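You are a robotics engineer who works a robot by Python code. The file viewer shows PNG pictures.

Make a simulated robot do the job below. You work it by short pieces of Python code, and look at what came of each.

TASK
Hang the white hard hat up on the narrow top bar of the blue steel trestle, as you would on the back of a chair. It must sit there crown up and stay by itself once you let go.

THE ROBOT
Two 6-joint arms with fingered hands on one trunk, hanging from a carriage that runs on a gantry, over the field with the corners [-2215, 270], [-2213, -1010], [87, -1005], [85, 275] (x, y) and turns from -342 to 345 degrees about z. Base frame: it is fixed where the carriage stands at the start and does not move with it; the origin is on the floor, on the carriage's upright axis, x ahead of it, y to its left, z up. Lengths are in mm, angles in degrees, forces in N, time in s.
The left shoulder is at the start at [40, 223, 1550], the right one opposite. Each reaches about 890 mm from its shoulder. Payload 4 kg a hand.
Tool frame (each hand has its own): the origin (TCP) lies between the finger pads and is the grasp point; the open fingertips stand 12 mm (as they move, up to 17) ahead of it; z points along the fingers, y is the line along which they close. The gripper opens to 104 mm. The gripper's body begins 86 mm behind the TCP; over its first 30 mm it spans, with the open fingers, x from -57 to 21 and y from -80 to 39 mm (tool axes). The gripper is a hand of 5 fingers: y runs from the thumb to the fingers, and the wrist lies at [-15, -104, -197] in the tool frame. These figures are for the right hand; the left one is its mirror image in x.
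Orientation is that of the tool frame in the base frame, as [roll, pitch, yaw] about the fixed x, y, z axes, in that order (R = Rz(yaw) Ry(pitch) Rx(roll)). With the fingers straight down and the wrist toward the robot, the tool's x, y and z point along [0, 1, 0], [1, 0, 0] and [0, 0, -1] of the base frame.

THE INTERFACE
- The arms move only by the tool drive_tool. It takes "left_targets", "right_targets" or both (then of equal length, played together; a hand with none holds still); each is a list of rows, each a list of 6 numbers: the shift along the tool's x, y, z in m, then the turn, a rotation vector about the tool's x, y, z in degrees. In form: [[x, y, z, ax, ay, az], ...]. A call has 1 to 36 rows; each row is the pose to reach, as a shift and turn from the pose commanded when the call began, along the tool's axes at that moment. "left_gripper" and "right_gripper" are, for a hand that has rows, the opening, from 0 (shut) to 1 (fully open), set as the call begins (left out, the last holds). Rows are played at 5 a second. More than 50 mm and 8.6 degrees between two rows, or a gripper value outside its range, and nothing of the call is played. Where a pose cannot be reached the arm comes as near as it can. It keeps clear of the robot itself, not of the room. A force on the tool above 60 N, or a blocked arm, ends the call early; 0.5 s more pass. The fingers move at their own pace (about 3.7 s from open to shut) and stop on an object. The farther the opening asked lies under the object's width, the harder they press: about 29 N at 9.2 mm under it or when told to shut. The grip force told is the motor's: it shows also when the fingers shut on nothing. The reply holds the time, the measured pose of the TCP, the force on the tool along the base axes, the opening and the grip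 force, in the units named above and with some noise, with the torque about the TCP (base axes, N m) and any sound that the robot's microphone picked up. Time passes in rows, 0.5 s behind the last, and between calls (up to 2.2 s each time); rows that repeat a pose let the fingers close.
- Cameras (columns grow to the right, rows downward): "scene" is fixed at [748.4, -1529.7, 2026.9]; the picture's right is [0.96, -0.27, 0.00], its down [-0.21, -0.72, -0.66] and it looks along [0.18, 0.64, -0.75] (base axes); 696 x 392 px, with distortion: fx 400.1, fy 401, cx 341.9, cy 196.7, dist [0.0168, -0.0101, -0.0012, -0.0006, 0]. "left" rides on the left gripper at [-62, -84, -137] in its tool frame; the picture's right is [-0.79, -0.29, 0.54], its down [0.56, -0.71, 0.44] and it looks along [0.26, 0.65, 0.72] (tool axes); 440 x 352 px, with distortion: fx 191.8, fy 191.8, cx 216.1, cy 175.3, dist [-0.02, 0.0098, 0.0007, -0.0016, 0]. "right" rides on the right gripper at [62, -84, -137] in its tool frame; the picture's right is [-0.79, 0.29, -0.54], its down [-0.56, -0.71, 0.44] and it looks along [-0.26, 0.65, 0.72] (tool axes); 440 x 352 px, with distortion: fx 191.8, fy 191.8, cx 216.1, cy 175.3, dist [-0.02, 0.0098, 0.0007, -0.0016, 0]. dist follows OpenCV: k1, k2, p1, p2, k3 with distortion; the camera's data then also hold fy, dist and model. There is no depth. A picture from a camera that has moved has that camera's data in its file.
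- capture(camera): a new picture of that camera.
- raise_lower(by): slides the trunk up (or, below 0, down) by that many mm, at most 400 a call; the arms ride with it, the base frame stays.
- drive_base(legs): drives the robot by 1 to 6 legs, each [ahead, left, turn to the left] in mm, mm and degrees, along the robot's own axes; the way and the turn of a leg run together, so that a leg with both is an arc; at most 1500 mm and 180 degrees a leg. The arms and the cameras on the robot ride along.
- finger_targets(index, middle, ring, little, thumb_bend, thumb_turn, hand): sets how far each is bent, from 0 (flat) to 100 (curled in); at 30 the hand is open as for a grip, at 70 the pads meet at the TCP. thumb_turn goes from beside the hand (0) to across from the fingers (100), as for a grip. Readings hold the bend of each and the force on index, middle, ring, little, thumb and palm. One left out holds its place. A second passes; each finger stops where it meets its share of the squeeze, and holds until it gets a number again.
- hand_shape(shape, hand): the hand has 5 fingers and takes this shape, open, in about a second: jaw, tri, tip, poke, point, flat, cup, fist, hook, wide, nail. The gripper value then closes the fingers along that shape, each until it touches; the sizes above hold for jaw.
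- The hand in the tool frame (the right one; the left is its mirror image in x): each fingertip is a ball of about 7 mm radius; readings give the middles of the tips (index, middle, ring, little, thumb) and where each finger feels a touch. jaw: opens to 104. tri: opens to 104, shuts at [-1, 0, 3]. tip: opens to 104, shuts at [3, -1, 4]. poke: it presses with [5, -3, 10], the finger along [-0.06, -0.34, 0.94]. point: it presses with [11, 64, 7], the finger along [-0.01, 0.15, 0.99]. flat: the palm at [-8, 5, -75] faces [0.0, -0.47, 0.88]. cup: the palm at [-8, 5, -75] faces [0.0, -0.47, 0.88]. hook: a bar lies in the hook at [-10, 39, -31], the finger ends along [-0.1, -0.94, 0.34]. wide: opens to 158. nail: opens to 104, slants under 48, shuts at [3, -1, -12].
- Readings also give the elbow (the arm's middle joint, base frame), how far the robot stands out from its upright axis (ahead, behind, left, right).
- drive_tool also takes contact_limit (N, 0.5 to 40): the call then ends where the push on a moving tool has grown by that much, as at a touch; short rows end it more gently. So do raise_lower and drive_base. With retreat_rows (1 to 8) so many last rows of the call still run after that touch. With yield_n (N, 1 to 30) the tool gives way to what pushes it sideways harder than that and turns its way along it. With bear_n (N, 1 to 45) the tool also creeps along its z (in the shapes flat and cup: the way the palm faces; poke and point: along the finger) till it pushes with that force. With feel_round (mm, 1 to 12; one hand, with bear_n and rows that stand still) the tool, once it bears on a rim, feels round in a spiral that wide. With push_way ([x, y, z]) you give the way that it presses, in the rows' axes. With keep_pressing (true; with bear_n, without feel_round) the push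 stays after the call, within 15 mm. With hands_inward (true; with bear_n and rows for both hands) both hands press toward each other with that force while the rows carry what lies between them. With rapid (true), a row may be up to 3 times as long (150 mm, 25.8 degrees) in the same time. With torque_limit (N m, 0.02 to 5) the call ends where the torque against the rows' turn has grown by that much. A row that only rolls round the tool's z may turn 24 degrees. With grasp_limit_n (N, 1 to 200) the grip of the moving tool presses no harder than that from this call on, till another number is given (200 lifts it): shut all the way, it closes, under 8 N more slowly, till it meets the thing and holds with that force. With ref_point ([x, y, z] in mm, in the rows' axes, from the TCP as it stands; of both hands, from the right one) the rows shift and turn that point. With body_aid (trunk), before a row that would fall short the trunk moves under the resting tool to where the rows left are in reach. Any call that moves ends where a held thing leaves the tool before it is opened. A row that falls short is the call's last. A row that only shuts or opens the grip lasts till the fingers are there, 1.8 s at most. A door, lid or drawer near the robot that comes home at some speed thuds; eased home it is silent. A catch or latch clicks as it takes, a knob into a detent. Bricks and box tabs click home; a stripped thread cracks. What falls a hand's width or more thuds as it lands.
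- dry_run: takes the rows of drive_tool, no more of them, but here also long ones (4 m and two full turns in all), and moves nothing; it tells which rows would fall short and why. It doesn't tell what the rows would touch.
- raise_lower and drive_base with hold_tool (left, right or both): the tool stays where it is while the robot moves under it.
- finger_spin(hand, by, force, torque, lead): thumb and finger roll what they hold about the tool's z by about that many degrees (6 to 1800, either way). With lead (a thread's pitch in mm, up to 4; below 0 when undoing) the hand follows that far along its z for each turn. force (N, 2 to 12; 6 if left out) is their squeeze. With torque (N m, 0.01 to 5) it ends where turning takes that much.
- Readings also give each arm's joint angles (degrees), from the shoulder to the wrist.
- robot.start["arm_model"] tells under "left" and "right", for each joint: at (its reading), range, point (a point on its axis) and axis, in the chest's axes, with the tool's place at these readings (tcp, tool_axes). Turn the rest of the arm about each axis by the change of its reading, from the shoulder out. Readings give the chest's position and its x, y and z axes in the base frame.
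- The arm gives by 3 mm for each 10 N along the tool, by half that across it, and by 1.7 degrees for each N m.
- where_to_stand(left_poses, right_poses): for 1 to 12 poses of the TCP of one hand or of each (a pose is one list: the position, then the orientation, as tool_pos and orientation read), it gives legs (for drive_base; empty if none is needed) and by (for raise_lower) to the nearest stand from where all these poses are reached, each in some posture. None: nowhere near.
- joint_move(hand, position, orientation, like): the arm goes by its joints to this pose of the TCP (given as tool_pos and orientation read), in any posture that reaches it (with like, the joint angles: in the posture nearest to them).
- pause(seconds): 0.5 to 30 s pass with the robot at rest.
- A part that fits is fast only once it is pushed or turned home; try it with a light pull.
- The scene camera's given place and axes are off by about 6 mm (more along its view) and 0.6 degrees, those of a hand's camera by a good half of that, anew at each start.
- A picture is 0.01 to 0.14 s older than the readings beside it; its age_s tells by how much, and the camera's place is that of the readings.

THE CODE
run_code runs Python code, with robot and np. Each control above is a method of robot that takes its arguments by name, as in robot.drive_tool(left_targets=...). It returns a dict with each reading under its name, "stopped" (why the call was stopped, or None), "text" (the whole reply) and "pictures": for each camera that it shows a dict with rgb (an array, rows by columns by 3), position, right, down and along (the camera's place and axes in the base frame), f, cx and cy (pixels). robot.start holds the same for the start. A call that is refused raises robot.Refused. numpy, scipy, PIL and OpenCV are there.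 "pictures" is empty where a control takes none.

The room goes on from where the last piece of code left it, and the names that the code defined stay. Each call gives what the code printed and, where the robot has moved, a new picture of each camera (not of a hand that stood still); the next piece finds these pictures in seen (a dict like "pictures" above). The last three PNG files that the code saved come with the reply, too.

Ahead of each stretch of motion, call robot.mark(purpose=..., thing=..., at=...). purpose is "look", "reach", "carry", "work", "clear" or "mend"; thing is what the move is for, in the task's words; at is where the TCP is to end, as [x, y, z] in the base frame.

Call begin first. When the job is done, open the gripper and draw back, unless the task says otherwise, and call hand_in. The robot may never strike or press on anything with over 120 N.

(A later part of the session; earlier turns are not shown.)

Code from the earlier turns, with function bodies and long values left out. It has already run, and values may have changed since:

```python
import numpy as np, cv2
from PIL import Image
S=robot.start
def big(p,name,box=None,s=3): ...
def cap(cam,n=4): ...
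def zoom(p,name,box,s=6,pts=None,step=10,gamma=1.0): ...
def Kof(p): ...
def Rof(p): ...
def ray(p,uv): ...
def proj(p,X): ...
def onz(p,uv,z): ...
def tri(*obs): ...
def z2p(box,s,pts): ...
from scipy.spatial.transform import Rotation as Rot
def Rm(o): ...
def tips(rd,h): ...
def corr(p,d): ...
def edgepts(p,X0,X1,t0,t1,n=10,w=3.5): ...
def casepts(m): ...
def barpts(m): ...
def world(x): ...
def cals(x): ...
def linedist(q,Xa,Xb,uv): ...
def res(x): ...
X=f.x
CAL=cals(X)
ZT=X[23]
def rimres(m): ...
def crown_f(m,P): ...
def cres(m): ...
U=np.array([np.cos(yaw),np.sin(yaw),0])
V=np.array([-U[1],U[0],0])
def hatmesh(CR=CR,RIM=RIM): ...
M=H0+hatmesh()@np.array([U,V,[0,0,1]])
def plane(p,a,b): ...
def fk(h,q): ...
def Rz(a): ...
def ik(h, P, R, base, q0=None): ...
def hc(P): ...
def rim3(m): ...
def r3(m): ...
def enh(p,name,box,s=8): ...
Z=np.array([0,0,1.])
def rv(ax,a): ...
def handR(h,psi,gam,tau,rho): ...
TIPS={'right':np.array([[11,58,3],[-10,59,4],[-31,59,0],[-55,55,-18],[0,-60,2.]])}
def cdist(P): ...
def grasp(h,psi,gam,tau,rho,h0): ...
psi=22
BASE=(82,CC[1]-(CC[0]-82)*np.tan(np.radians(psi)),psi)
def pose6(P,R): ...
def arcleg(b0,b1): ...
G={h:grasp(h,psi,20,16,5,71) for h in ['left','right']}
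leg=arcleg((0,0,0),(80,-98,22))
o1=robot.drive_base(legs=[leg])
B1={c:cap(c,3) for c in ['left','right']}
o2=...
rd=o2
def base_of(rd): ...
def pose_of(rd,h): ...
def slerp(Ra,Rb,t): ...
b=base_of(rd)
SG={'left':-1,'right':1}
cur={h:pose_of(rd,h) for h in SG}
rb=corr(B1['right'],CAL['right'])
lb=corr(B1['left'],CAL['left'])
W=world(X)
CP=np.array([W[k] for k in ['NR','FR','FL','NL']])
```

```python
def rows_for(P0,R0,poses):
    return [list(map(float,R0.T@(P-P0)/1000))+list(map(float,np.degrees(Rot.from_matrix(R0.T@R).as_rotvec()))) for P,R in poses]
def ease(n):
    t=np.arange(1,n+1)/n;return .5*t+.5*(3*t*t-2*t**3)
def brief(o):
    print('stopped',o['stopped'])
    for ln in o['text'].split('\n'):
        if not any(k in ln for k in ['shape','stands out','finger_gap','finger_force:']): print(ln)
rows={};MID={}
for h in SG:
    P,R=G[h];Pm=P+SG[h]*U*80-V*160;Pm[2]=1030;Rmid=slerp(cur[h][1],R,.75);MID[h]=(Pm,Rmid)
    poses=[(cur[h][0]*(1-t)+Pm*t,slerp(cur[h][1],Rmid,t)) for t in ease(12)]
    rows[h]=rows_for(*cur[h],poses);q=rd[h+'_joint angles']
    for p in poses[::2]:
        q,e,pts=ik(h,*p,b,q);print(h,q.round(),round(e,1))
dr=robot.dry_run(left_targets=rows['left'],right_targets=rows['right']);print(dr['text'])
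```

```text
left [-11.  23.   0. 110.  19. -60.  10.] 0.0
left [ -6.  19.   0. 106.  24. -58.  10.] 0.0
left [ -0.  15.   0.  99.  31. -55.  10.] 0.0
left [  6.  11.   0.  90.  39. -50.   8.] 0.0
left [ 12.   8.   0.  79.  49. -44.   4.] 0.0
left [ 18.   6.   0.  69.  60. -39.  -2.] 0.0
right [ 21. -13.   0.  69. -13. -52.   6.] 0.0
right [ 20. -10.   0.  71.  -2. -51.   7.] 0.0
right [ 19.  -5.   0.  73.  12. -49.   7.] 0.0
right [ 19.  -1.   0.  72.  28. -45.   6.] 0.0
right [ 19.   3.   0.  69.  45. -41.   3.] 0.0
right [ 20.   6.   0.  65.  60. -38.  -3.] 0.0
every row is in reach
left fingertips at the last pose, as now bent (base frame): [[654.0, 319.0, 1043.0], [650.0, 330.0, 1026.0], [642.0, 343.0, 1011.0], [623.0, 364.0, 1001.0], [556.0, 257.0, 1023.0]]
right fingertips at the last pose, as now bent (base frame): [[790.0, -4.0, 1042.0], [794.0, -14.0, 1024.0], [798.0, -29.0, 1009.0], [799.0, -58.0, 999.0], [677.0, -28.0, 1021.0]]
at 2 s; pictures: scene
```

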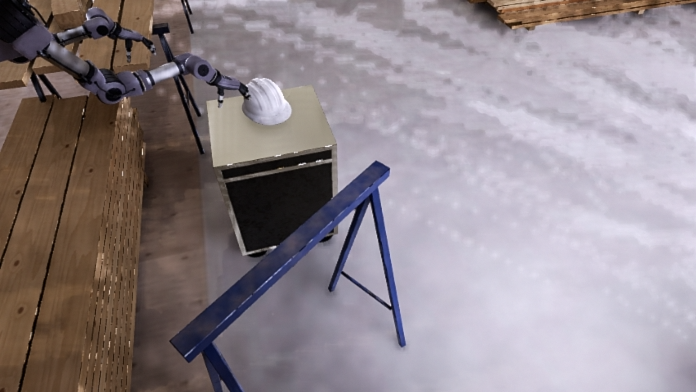

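```python
robot.mark(purpose='reach',thing='white hard hat',at=[float(v) for v in G['right'][0]])
o3=robot.drive_tool(left_targets=rows['left'],right_targets=rows['right']);brief(o3)
if not o3['stopped'] and o3['right_joint angles'][1]>0:
    o4=robot.raise_lower(by=-365,hold_tool='both');brief(o4)
```

```text
stopped None
clock: 5.4
left_tool_pos: [603.4, 293.9, 1031.6]
left_orientation: [170.0, 54.9, 117.4]
left_force: [0.1, 0.1, 0.1]
left_ft_torque: [0.02, -0.02, -0.03]
left_bend: [30.0, 30.0, 30.0, 30.0, 30.0, 98.0]
left_finger forces: [0.1, 0.1, 0.0, 0.1, 0.1, 0.0]
left_fingertips: [[-11.2, 58.7, 3.3], [10.6, 58.0, 3.3], [31.1, 58.9, 0.0], [55.1, 54.5, -18.1], [-0.5, -59.0, 1.8]]
left_joint angles: [19.7, 5.6, 0.0, 64.8, 64.1, -38.0, -4.9]
left_elbow: [155.1, 207.1, 1231.6]
right_tool_pos: [735.9, -20.9, 1028.5]
right_orientation: [169.5, -55.0, 107.5]
right_force: [0.4, 0.2, 0.8]
right_ft_torque: [0.03, 0.01, -0.01]
right_bend: [30.0, 30.0, 30.0, 30.0, 30.0, 98.0]
right_finger forces: [0.1, 0.0, 0.0, 0.1, 0.1, 0.1]
right_fingertips: [[10.4, 56.9, 2.6], [-9.3, 58.5, 4.4], [-31.3, 59.2, -0.8], [-55.2, 55.2, -17.4], [0.5, -59.5, 1.6]]
right_joint angles: [20.4, 7.0, 0.0, 62.9, 67.2, -37.4, -7.1]
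right_elbow: [357.1, -274.4, 1234.4]
left joints allow a turn about the tool's z of: [30.0, -110.0]
right joints allow a turn about the tool's z of: [110.0, -20.0]
the right upper arm leant on something, up to 16 N
trunk travel left (down, up): [-715.0, 85.0]
robot x, y, heading: [83.5, -98.8, 22.7]
chest position: [81.4, -101.2, 1544.6]
chest axes: [[0.9239, 0.3827, 0.0], [-0.3827, 0.9239, 0.0001], [0.0001, -0.0001, 1.0]]
stopped None
clock: 11.3
left_tool_pos: [602.4, 292.5, 1032.6]
left_orientation: [170.0, 54.8, 117.2]
left_force: [0.0, -0.3, 0.0]
left_ft_torque: [0.0, -0.03, 0.02]
left_bend: [30.0, 30.0, 30.0, 30.0, 30.0, 98.0]
left_finger forces: [0.0, 0.0, 0.1, 0.1, 0.0, 0.1]
left_fingertips: [[-11.2, 58.7, 3.3], [10.6, 58.0, 3.3], [31.1, 58.9, 0.0], [55.1, 54.5, -18.1], [-0.5, -59.0, 1.8]]
left_joint angles: [32.5, 6.0, 0.0, 111.6, 35.2, -81.0, 46.1]
left_elbow: [214.5, 232.0, 903.4]
right_tool_pos: [733.8, -19.8, 1030.3]
right_orientation: [169.5, -55.0, 107.3]
right_force: [0.4, 0.0, 0.2]
right_ft_torque: [0.01, -0.02, -0.02]
right_bend: [30.0, 30.0, 30.0, 30.0, 30.0, 98.0]
right_finger forces: [0.0, 0.0, 0.1, 0.0, 0.0, 0.1]
right_fingertips: [[10.4, 56.9, 2.6], [-9.3, 58.5, 4.4], [-31.3, 59.2, -0.8], [-55.2, 55.2, -17.4], [0.5, -59.5, 1.6]]
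right_joint angles: [32.0, 8.1, 0.0, 111.2, 36.6, -79.2, 46.6]
right_elbow: [414.2, -259.9, 907.2]
trunk travel left (down, up): [-350.0, 450.0]
robot x, y, heading: [83.6, -98.8, 22.7]
chest position: [83.7, -100.6, 1178.6]
chest axes: [[0.9239, 0.3827, 0.0001], [-0.3827, 0.9239, 0.0], [-0.0001, 0.0, 1.0]]
at 11 s; pictures: scene, right, left
```

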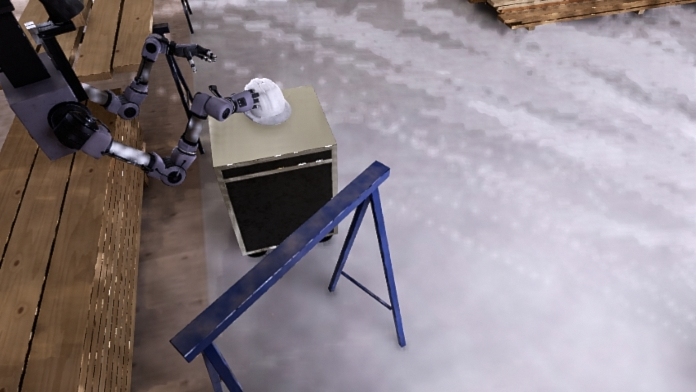

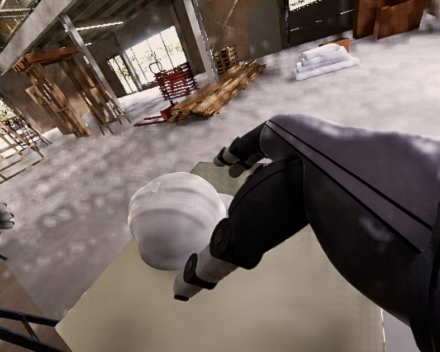

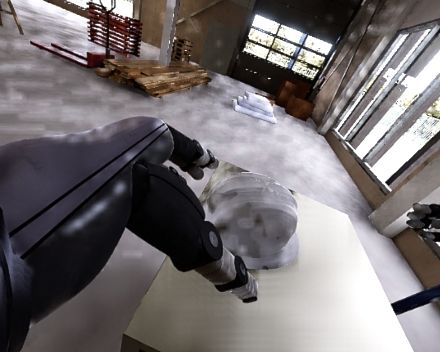

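```python
rd=o4
B2={c:cap(c,3) for c in ['left','right','scene']}
rb=corr(B2['right'],CAL['right']);lb=corr(B2['left'],CAL['left'])
BP=np.array([W['bFL']*(1-t)+W['bNL']*t for t in np.linspace(0,1,15)]+[W['bFR']*(1-t)+W['bNR']*t for t in np.linspace(0,1,15)])
def vis(p,P): P=np.atleast_2d(P);d=P-p['position'];return proj(p,P[(d@p['along'])/np.linalg.norm(d,axis=1)>.5])
zoom(rb,'a.png',(110,150,250,290),8,pts=vis(rb,np.vstack([M,CP])))
zoom(lb,'b.png',(185,150,325,290),8,pts=vis(lb,np.vstack([M,CP])))
b=base_of(rd);cur={h:pose_of(rd,h) for h in SG};rows={};PRE={}
for h in SG:
    P,R=G[h];Pp=P+SG[h]*U*18;PRE[h]=(Pp,R);Pc=P+SG[h]*U*85+Z*25
    poses=[(cur[h][0]*(1-t)**2+2*t*(1-t)*Pc+Pp*t*t,slerp(cur[h][1],R,min(1,t*1.15))) for t in ease(12)]
    rows[h]=rows_for(*cur[h],poses);q=rd[h+'_joint angles']
    for p in poses[1::2]:
        q,e,pts=ik(h,*p,b,q);T=p[0]+TIPS[h]@p[1].T;print(h,q.round(),round(e,1),pts[3].round(),pts[5].round(),cdist(T)[0].min().round(),(T[:,2].min()-ZT).round())
dr=robot.dry_run(left_targets=rows['left'],right_targets=rows['right']);print(dr['text'])
```

```text
left [ 33.   6.   0. 102.  37. -72.  42.] 0.0 [217. 235. 908.] [ 441.  382. 1084.] 141.0 166.0
left [ 35.   5.   0.  89.  42. -61.  36.] 0.0 [230. 236. 917.] [ 480.  398. 1034.] 106.0 125.0
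left [ 39.   4.   0.  73.  48. -51.  28.] 0.0 [248. 237. 933.] [516. 406. 984.] 77.0 85.0
left [ 44.   3.   0.  60.  57. -43.  19.] 0.0 [267. 237. 951.] [543. 402. 943.] 56.0 54.0
left [ 47.   2.   0.  50.  66. -38.  11.] 0.0 [280. 236. 964.] [559. 389. 915.] 32.0 35.0
left [ 48.   1.   0.  47.  67. -36.   8.] 0.0 [287. 230. 969.] [567. 376. 907.] 19.0 28.0
right [ 33.   7.   0. 102.  38. -71.  43.] 0.0 [ 416. -251.  907.] [ 679. -195. 1081.] 141.0 164.0
right [ 35.   6.   0.  88.  42. -60.  37.] 0.0 [ 425. -241.  917.] [ 718. -179. 1032.] 106.0 124.0
right [ 39.   5.   0.  73.  48. -50.  29.] 0.0 [ 439. -227.  932.] [ 749. -159.  983.] 78.0 85.0
right [ 43.   4.   0.  60.  57. -43.  20.] 0.0 [ 452. -214.  949.] [ 764. -137.  942.] 55.0 54.0
right [ 46.   3.   0.  51.  65. -38.  12.] 0.0 [ 459. -203.  961.] [ 766. -117.  915.] 31.0 35.0
right [ 47.   1.   0.  49.  66. -36.  10.] 0.0 [ 459. -194.  965.] [ 762. -102.  907.] 18.0 28.0
every row is in reach
left fingertips at the last pose, as now bent (base frame): [[823.0, 333.0, 890.0], [822.0, 339.0, 870.0], [816.0, 347.0, 851.0], [799.0, 364.0, 833.0], [733.0, 261.0, 870.0]]
right fingertips at the last pose, as now bent (base frame): [[916.0, 106.0, 889.0], [919.0, 101.0, 869.0], [921.0, 92.0, 850.0], [920.0, 68.0, 832.0], [801.0, 95.0, 869.0]]
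at 11 s; pictures: scene, a.png, b.png
```

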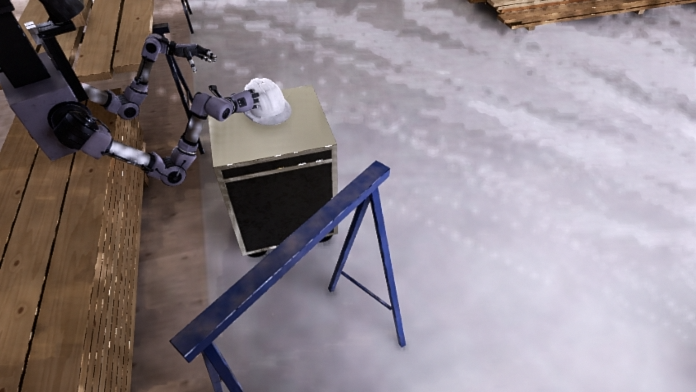

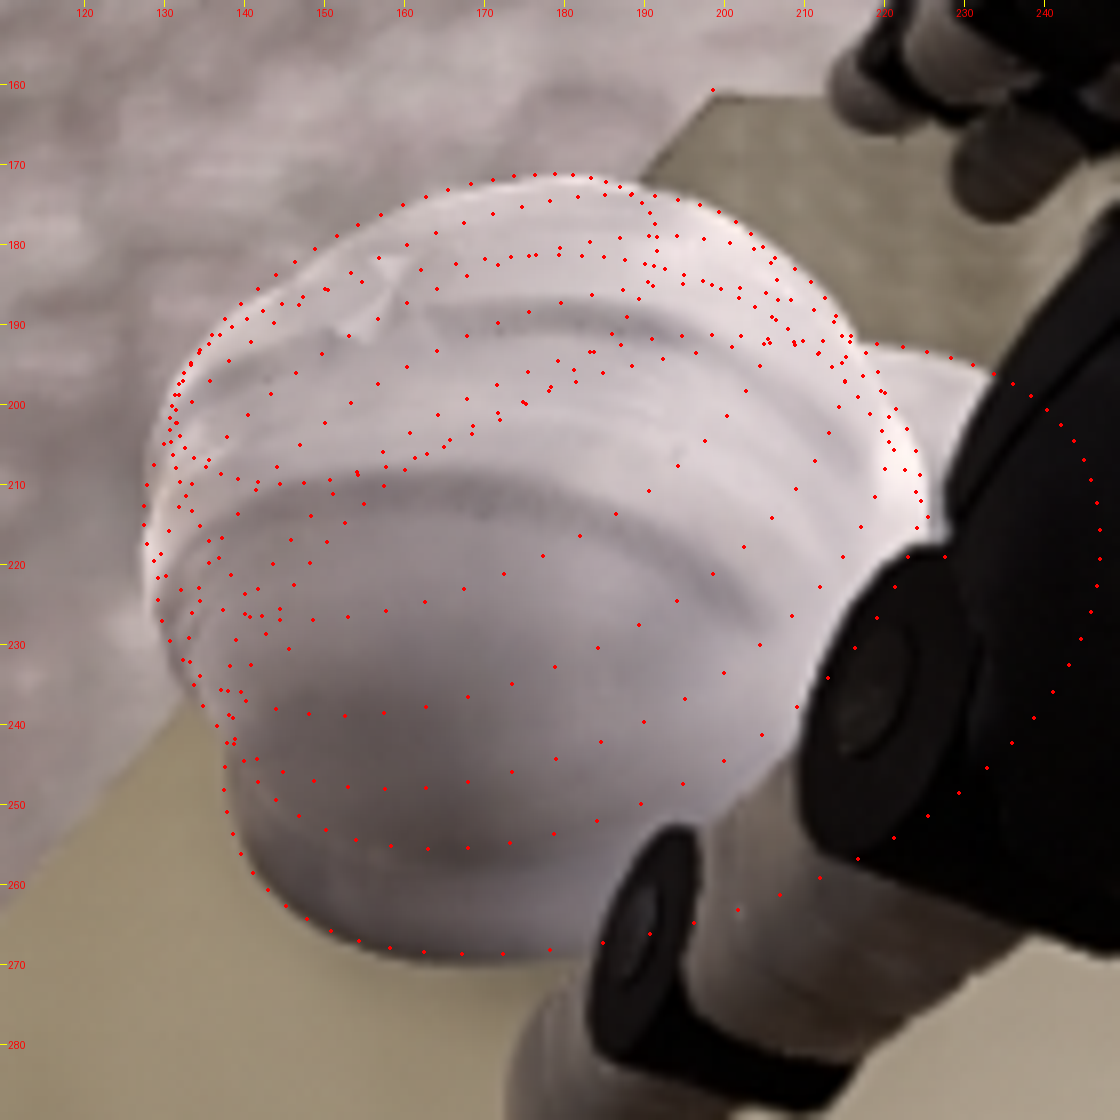

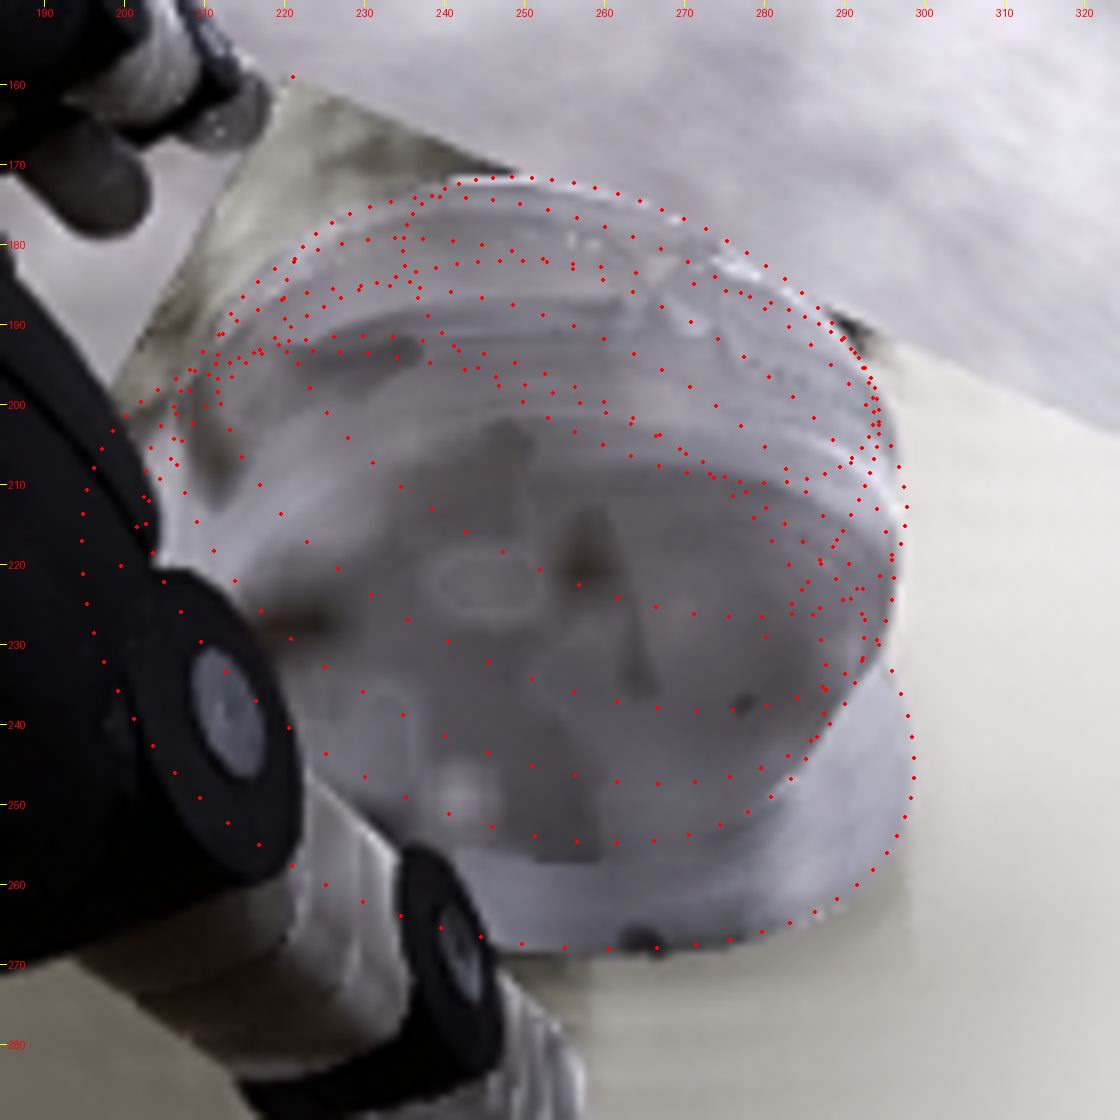

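```python
G={h:grasp(h,22,20,15,8,69) for h in SG}
for h in SG:
    P,R=G[h];Pp=P+SG[h]*U*12;PRE[h]=(Pp,R);Pc=P+SG[h]*U*85+Z*25
    poses=[(cur[h][0]*(1-t)**2+2*t*(1-t)*Pc+Pp*t*t,slerp(cur[h][1],R,min(1,t*1.15))) for t in ease(13)]
    rows[h]=rows_for(*cur[h],poses)
robot.mark(purpose='reach',thing='white hard hat',at=[float(v) for v in G['right'][0]])
o5=robot.drive_tool(left_targets=rows['left'],right_targets=rows['right']);brief(o5);rd=o5
for h in SG: print(h,PRE[h][0],[hc(t).round().astype(int).tolist() for t in tips(rd,h)],cdist(tips(rd,h))[0].round(1))
B3={c:cap(c,3) for c in ['left','right','scene']}
rb=corr(B3['right'],CAL['right']);lb=corr(B3['left'],CAL['left'])
zoom(rb,'a.png',(0,0,440,352),3,pts=vis(rb,np.vstack([M,CP])),step=20)
zoom(lb,'b.png',(0,0,440,352),3,pts=vis(lb,np.vstack([M,CP,BP])),step=20)
zoom(B3['scene'],'c.png',(170,50,350,190),6)
```

```text
stopped None
clock: 14.3
left_tool_pos: [777.4, 297.6, 872.6]
left_orientation: [152.1, 73.1, 103.5]
left_force: [0.1, 0.0, -0.3]
left_ft_torque: [-0.01, -0.01, 0.01]
left_bend: [30.0, 30.0, 30.0, 30.0, 30.0, 98.0]
left_finger forces: [0.0, 0.0, 0.0, 0.1, 0.1, 0.1]
left_fingertips: [[-11.2, 58.7, 3.3], [10.6, 58.0, 3.3], [31.1, 58.9, 0.0], [55.1, 54.5, -18.1], [-0.5, -59.0, 1.8]]
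left_joint angles: [49.0, 1.2, 0.0, 42.8, 76.0, -35.1, -2.2]
left_elbow: [293.8, 234.2, 974.0]
right_tool_pos: [856.9, 101.7, 872.3]
right_orientation: [152.7, -72.9, 120.4]
right_force: [0.4, -0.8, -0.2]
right_ft_torque: [0.01, 0.01, 0.02]
right_bend: [30.0, 30.0, 30.0, 30.0, 30.0, 98.0]
right_finger forces: [0.1, 0.1, 0.0, 0.1, 0.0, 0.0]
right_fingertips: [[10.4, 56.9, 2.6], [-9.3, 58.5, 4.4], [-31.3, 59.2, -0.8], [-55.2, 55.2, -17.4], [0.5, -59.5, 1.6]]
right_joint angles: [48.0, 1.8, 0.0, 44.7, 74.3, -35.3, 0.0]
right_elbow: [462.7, -196.3, 971.0]
left joints allow a turn about the tool's z of: [0.0, -70.0]
right joints allow a turn about the tool's z of: [70.0, 0.0]
trunk travel left (down, up): [-350.0, 450.0]
robot x, y, heading: [83.6, -98.8, 22.7]
chest position: [83.5, -100.7, 1178.6]
chest axes: [[0.9239, 0.3827, 0.0], [-0.3827, 0.9239, 0.0], [0.0, 0.0, 1.0]]
left [776.71 294.15 874.19] [[-135, 35, 85], [-141, 35, 64], [-150, 36, 46], [-173, 27, 27], [-105, -77, 59]] [20.6 21.2 27.6 45.3 14.4]
right [855.69 102.54 874.19] [[100, 28, 84], [105, 31, 65], [116, 30, 45], [137, 22, 26], [66, -81, 59]] [17.8 18.4 26.3 43.1 14.7]
at 14 s; pictures: scene, right, left, a.png, b.png, c.png
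```

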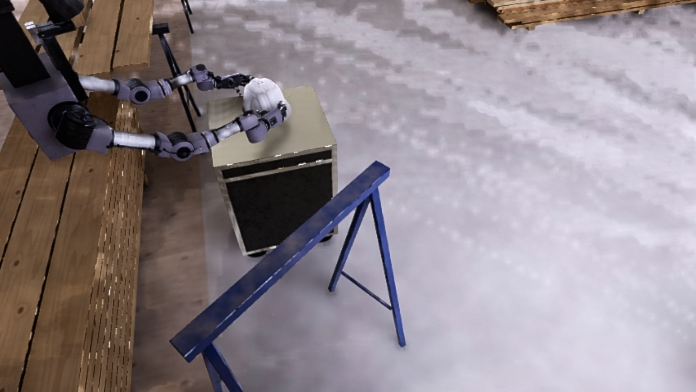

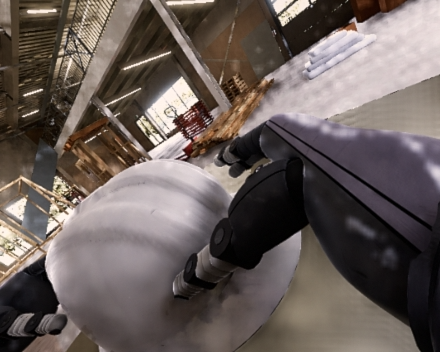

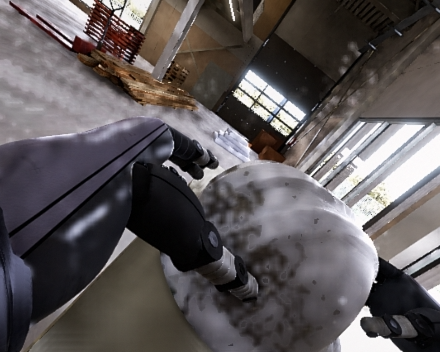

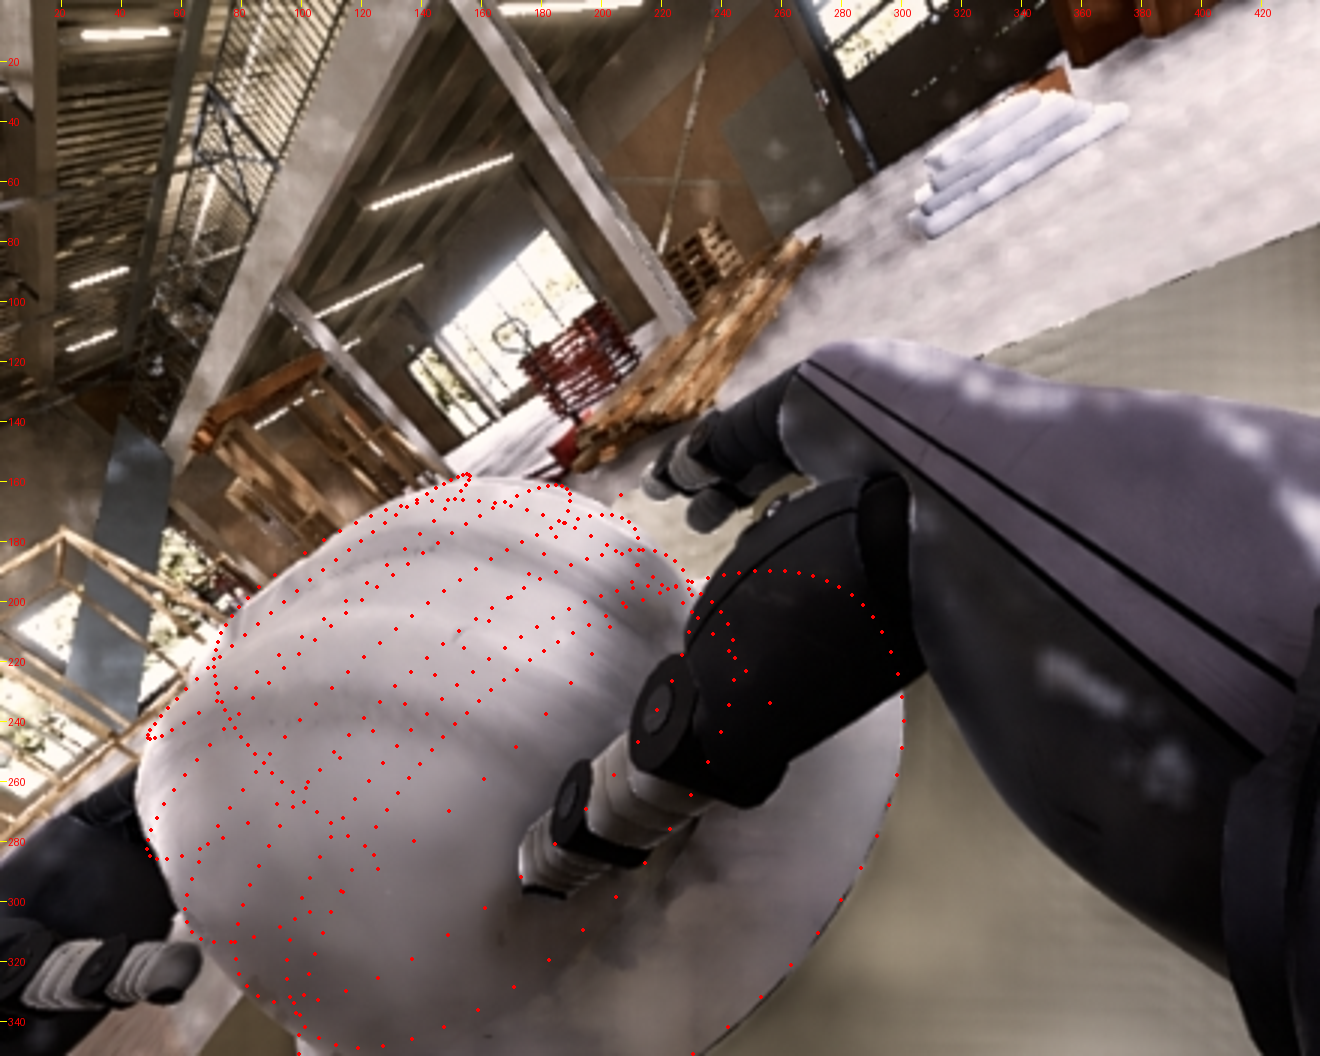

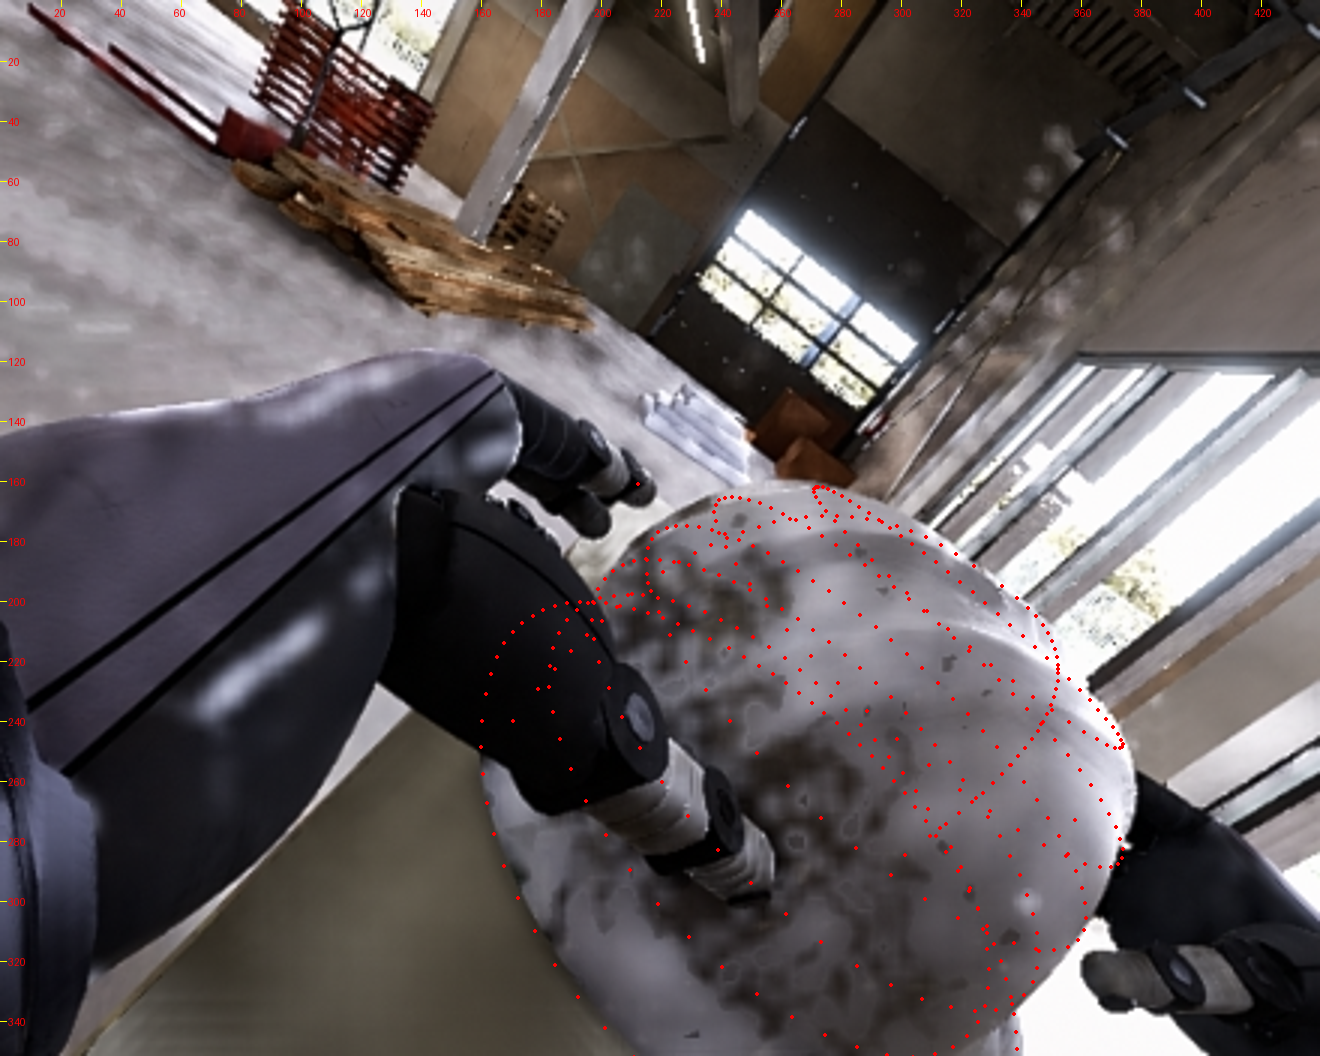

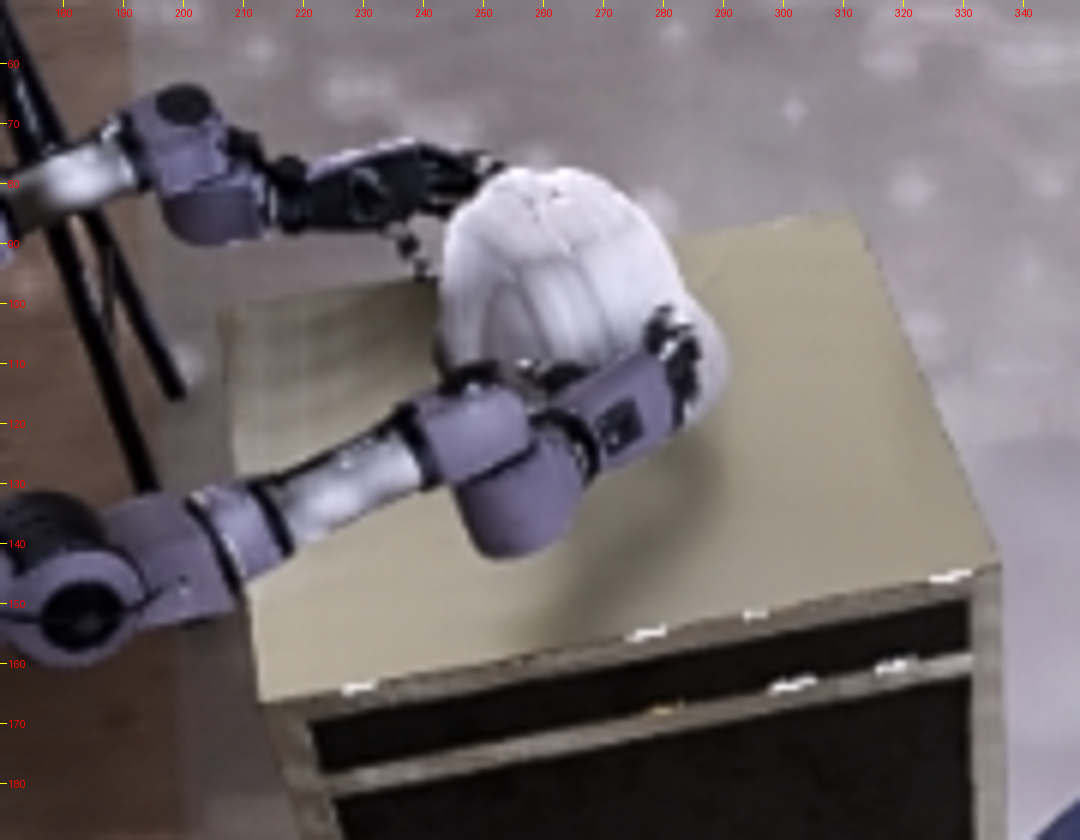

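```python
cur={h:pose_of(rd,h) for h in SG}
def refpt(cur): return list(map(float,cur['right'][1].T@((cur['left'][0]-cur['right'][0])/2)))
for h,dP in [('left',U*3+Z*2),('right',Z*2)]:
    rows[h]=rows_for(*cur[h],[(cur[h][0]+dP*min(1,(i+1)/2),cur[h][1]) for i in range(12)])
o6=robot.drive_tool(left_targets=rows['left'],right_targets=rows['right'],bear_n=16,hands_inward=True,ref_point=refpt(cur));brief(o6);rd=o6
for h in SG: print(h,[hc(t).round().astype(int).tolist() for t in tips(rd,h)],cdist(tips(rd,h))[0].round(1))
```

```text
stopped None
clock: 17.2
left_tool_pos: [789.0, 273.4, 875.5]
left_orientation: [150.2, 72.9, 103.2]
left_force: [-6.8, 16.9, 3.4]
left_mean force: [-4.53, 10.68, 1.76]
left_ft_torque: [-0.01, -0.16, 0.63]
left_bend: [29.0, 29.0, 30.0, 30.0, 33.0, 98.0]
left_finger forces: [9.4, 7.0, 0.0, 0.0, 3.9, 0.0]
left_fingertips: [[-11.7, 59.1, 3.1], [10.4, 59.3, 3.8], [31.1, 58.9, 0.0], [55.1, 54.5, -18.1], [-0.9, -62.1, 0.9]]
left_touch: [[-10.3, 55.6, 5.5], [9.1, 57.6, 6.3], -, -, [0.6, -57.4, 6.8]]
left_joint angles: [47.8, -2.0, 0.0, 45.1, 70.5, -31.5, 1.3]
left_elbow: [292.8, 215.4, 968.5]
right_tool_pos: [850.7, 122.2, 875.6]
right_orientation: [152.1, -72.6, 119.3]
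right_force: [6.5, -16.0, 1.8]
right_mean force: [4.3, -10.44, 0.82]
right_ft_torque: [-0.02, 0.01, -0.66]
right_bend: [30.0, 29.0, 30.0, 30.0, 20.0, 97.0]
right_finger forces: [3.5, 11.9, 0.0, 0.1, 3.4, 0.0]
right_fingertips: [[10.7, 58.4, 2.5], [-10.5, 61.5, 2.8], [-31.3, 59.2, -0.8], [-55.2, 55.2, -17.4], [-0.5, -60.7, 1.1]]
right_touch: [[10.7, 54.7, 5.9], [-10.5, 59.0, 6.4], -, -, [-0.9, -56.4, 5.8]]
right_joint angles: [46.9, -1.3, 0.0, 47.1, 68.2, -32.0, 4.2]
right_elbow: [450.5, -180.9, 966.4]
left joints allow a turn about the tool's z of: [0.0, -70.0]
right joints allow a turn about the tool's z of: [70.0, 0.0]
trunk travel left (down, up): [-350.0, 450.0]
robot x, y, heading: [83.6, -98.8, 22.7]
chest position: [83.9, -100.5, 1178.6]
chest axes: [[0.9239, 0.3827, 0.0004], [-0.3827, 0.9239, 0.0001], [-0.0003, -0.0002, 1.0]]
left [[-110, 35, 89], [-116, 37, 68], [-125, 36, 49], [-147, 27, 30], [-77, -78, 62]] [ 1.1  0.2  5.  20.8 -0.1]
right [[81, 31, 88], [88, 35, 68], [97, 32, 49], [117, 23, 30], [44, -79, 61]] [ 3.5  5.3  8.8 24.2  1.2]
at 17 s; pictures: scene, right, left
```

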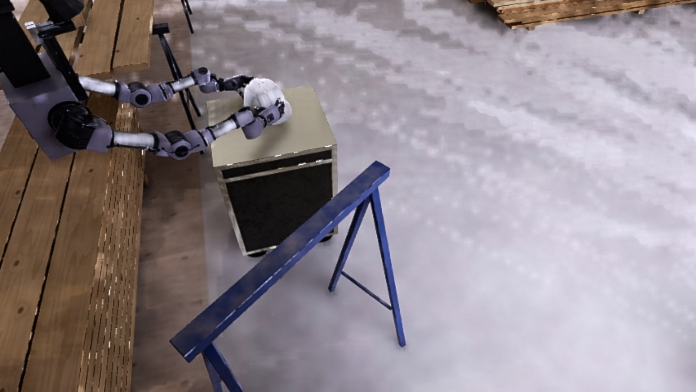

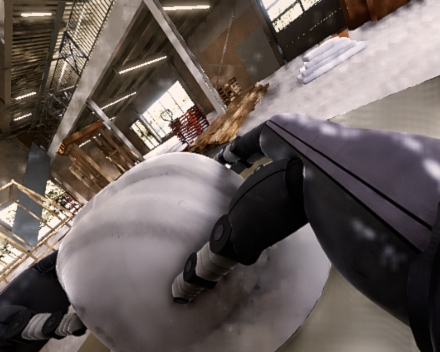

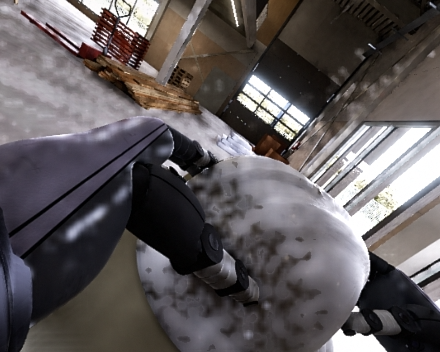

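```python
B4={c:cap(c,3) for c in ['left','right','scene']}
robot.mark(purpose='carry',thing='white hard hat',at=[610.,-960.,1168.])
o7=robot.raise_lower(by=20);brief(o7);rd=o7
B5={c:cap(c,3) for c in ['left','right','scene']}
def diff(Ba,Bb,name):
    o=[]
    for c in ['left','right']:
        a=np.asarray(Ba[c]['rgb']).mean(2);b_=np.asarray(Bb[c]['rgb']).mean(2);x0=140 if c=='left' else 30
        o.append(np.dstack([a,b_,b_])[130:352,x0:x0+300])
    Image.fromarray(np.hstack(o).astype(np.uint8)).resize((1800,666),Image.BICUBIC).save(name)
diff(B4,B5,'a.png')
```

```text
stopped None
clock: 18.1
left_tool_pos: [788.0, 270.5, 892.2]
left_orientation: [152.0, 72.8, 104.3]
left_force: [-5.4, 12.3, -1.8]
left_ft_torque: [-0.01, 0.03, 0.3]
left_bend: [33.0, 31.0, 30.0, 30.0, 32.0, 99.0]
left_finger forces: [4.1, 6.7, 0.0, 0.0, 4.5, 0.1]
left_fingertips: [[-10.1, 53.7, 4.8], [9.7, 57.8, 4.2], [31.1, 58.9, 0.0], [55.1, 54.5, -18.1], [1.1, -60.6, 1.4]]
left_touch: [[-8.3, 50.2, 8.0], [9.8, 53.6, 7.2], -, -, [1.8, -56.8, 5.7]]
left_joint angles: [47.9, -2.1, 0.0, 45.0, 70.0, -32.3, 1.7]
left_elbow: [294.8, 214.3, 987.9]
right_tool_pos: [848.7, 123.9, 891.9]
right_orientation: [152.9, -72.4, 119.1]
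right_force: [5.8, -11.9, -0.4]
right_ft_torque: [-0.08, -0.09, -0.31]
right_bend: [32.0, 31.0, 30.0, 30.0, 34.0, 98.0]
right_finger forces: [1.3, 9.9, 0.3, 0.0, 4.3, 0.0]
right_fingertips: [[11.1, 55.2, 3.9], [-9.7, 58.5, 3.6], [-31.3, 59.2, -0.8], [-55.2, 55.2, -17.4], [-0.4, -60.4, 0.9]]
right_touch: [[9.1, 51.5, 8.1], [-11.4, 55.2, 7.4], -, -, [-2.0, -57.4, 6.7]]
right_joint angles: [47.2, -1.3, 0.0, 46.7, 68.6, -32.6, 3.7]
right_elbow: [452.5, -176.5, 987.1]
trunk travel left (down, up): [-370.0, 430.0]
robot x, y, heading: [83.6, -98.8, 22.7]
chest position: [82.3, -100.4, 1197.5]
chest axes: [[0.9239, 0.3827, -0.0004], [-0.3827, 0.9239, 0.0], [0.0004, 0.0002, 1.0]]
at 18 s; pictures: scene, right, left, a.png
```

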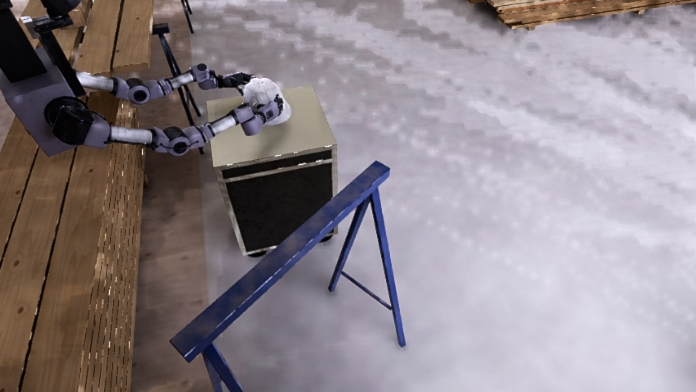

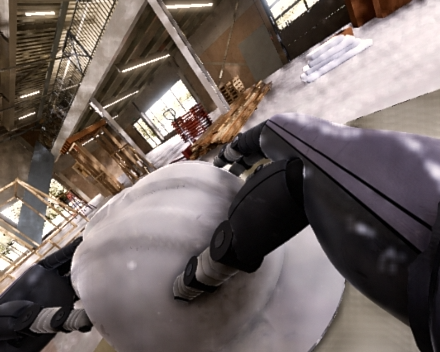

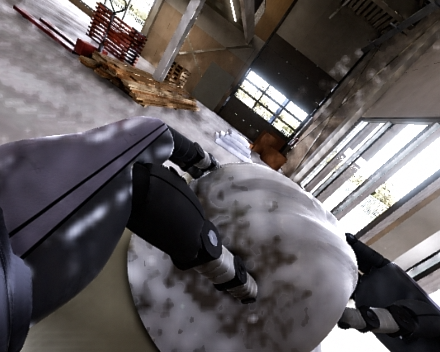

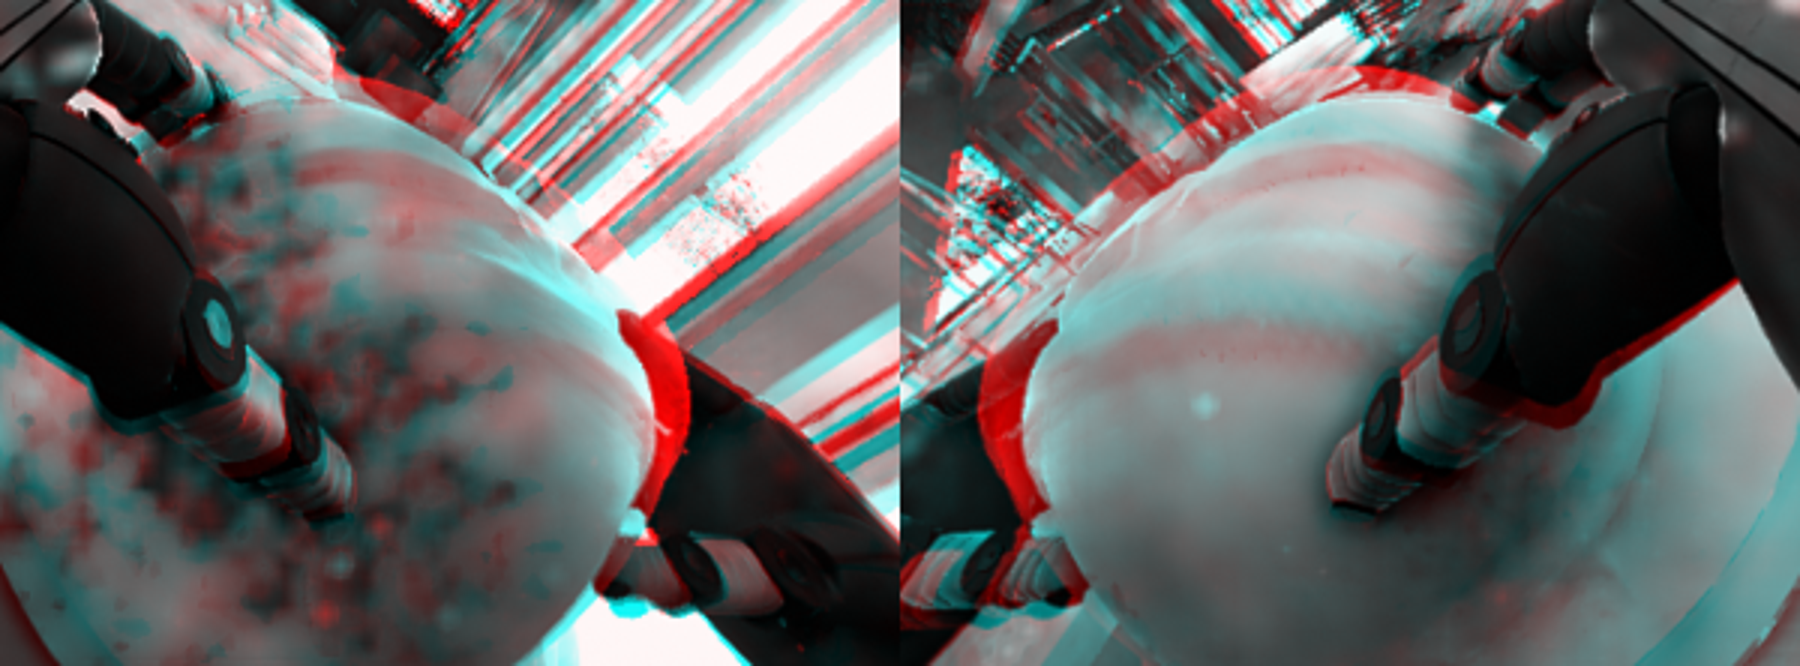

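```python
o8=robot.pause(seconds=1.5);brief(o8);rd=o8
B6={c:cap(c,3) for c in ['left','right','scene']}
diff(B5,B6,'a.png')
def both(B,name,Mx,extra=None):
    ims=[]
    for c in ['left','right']:
        p=corr(B[c],CAL[c]);x0=110 if c=='left' else 40
        zoom(p,'t.jpg',(x0,130,x0+320,352),3,pts=vis(p,Mx),step=20);ims.append(np.array(Image.open('t.jpg')))
    Image.fromarray(np.hstack(ims)).save(name)
both(B4,'b.png',M);both(B6,'c.png',M)
```

```text
stopped None
clock: 20.0
left_tool_pos: [788.4, 268.1, 893.8]
left_orientation: [152.2, 72.6, 104.1]
left_force: [-5.6, 12.2, -2.3]
left_mean force: [-5.86, 11.32, -2.43]
left_ft_torque: [0.06, 0.06, 0.1]
left_bend: [30.0, 29.0, 30.0, 30.0, 35.0, 97.0]
left_finger forces: [0.1, 8.9, 0.1, 0.0, 5.8, 0.0]
left_fingertips: [[-10.3, 58.8, 3.1], [10.4, 60.2, 2.8], [31.1, 58.9, 0.0], [55.1, 54.5, -18.1], [-1.4, -59.6, 2.4]]
left_touch: [-, [9.9, 56.8, 5.8], -, -, [0.1, -57.0, 6.2]]
left_joint angles: [48.1, -2.0, 0.0, 44.7, 70.3, -32.8, 1.3]
left_elbow: [290.9, 215.5, 990.8]
right_tool_pos: [847.0, 125.4, 893.2]
right_orientation: [152.5, -72.6, 119.9]
right_force: [6.1, -10.3, -0.4]
right_mean force: [6.03, -11.07, -0.36]
right_ft_torque: [-0.1, -0.05, -0.2]
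right_bend: [31.0, 30.0, 30.0, 30.0, 34.0, 97.0]
right_finger forces: [0.0, 8.8, 1.3, 0.1, 4.8, 0.1]
right_fingertips: [[10.3, 58.0, 3.5], [-10.1, 60.2, 4.5], [-30.9, 59.3, 0.0], [-55.2, 55.2, -17.4], [0.7, -59.2, 2.4]]
right_touch: [-, [-10.9, 56.5, 6.1], [-30.3, 56.4, 5.0], -, [-1.0, -56.4, 6.4]]
right_joint angles: [47.2, -1.2, 0.0, 46.6, 69.4, -32.9, 3.1]
right_elbow: [452.5, -176.5, 987.1]
trunk travel left (down, up): [-370.0, 430.0]
robot x, y, heading: [83.6, -98.8, 22.7]
chest position: [82.6, -100.4, 1197.5]
chest axes: [[0.9239, 0.3827, -0.0002], [-0.3827, 0.9239, 0.0], [0.0002, 0.0001, 1.0]]
at 22 s; pictures: scene, right, left, a.png, b.png, c.png
```

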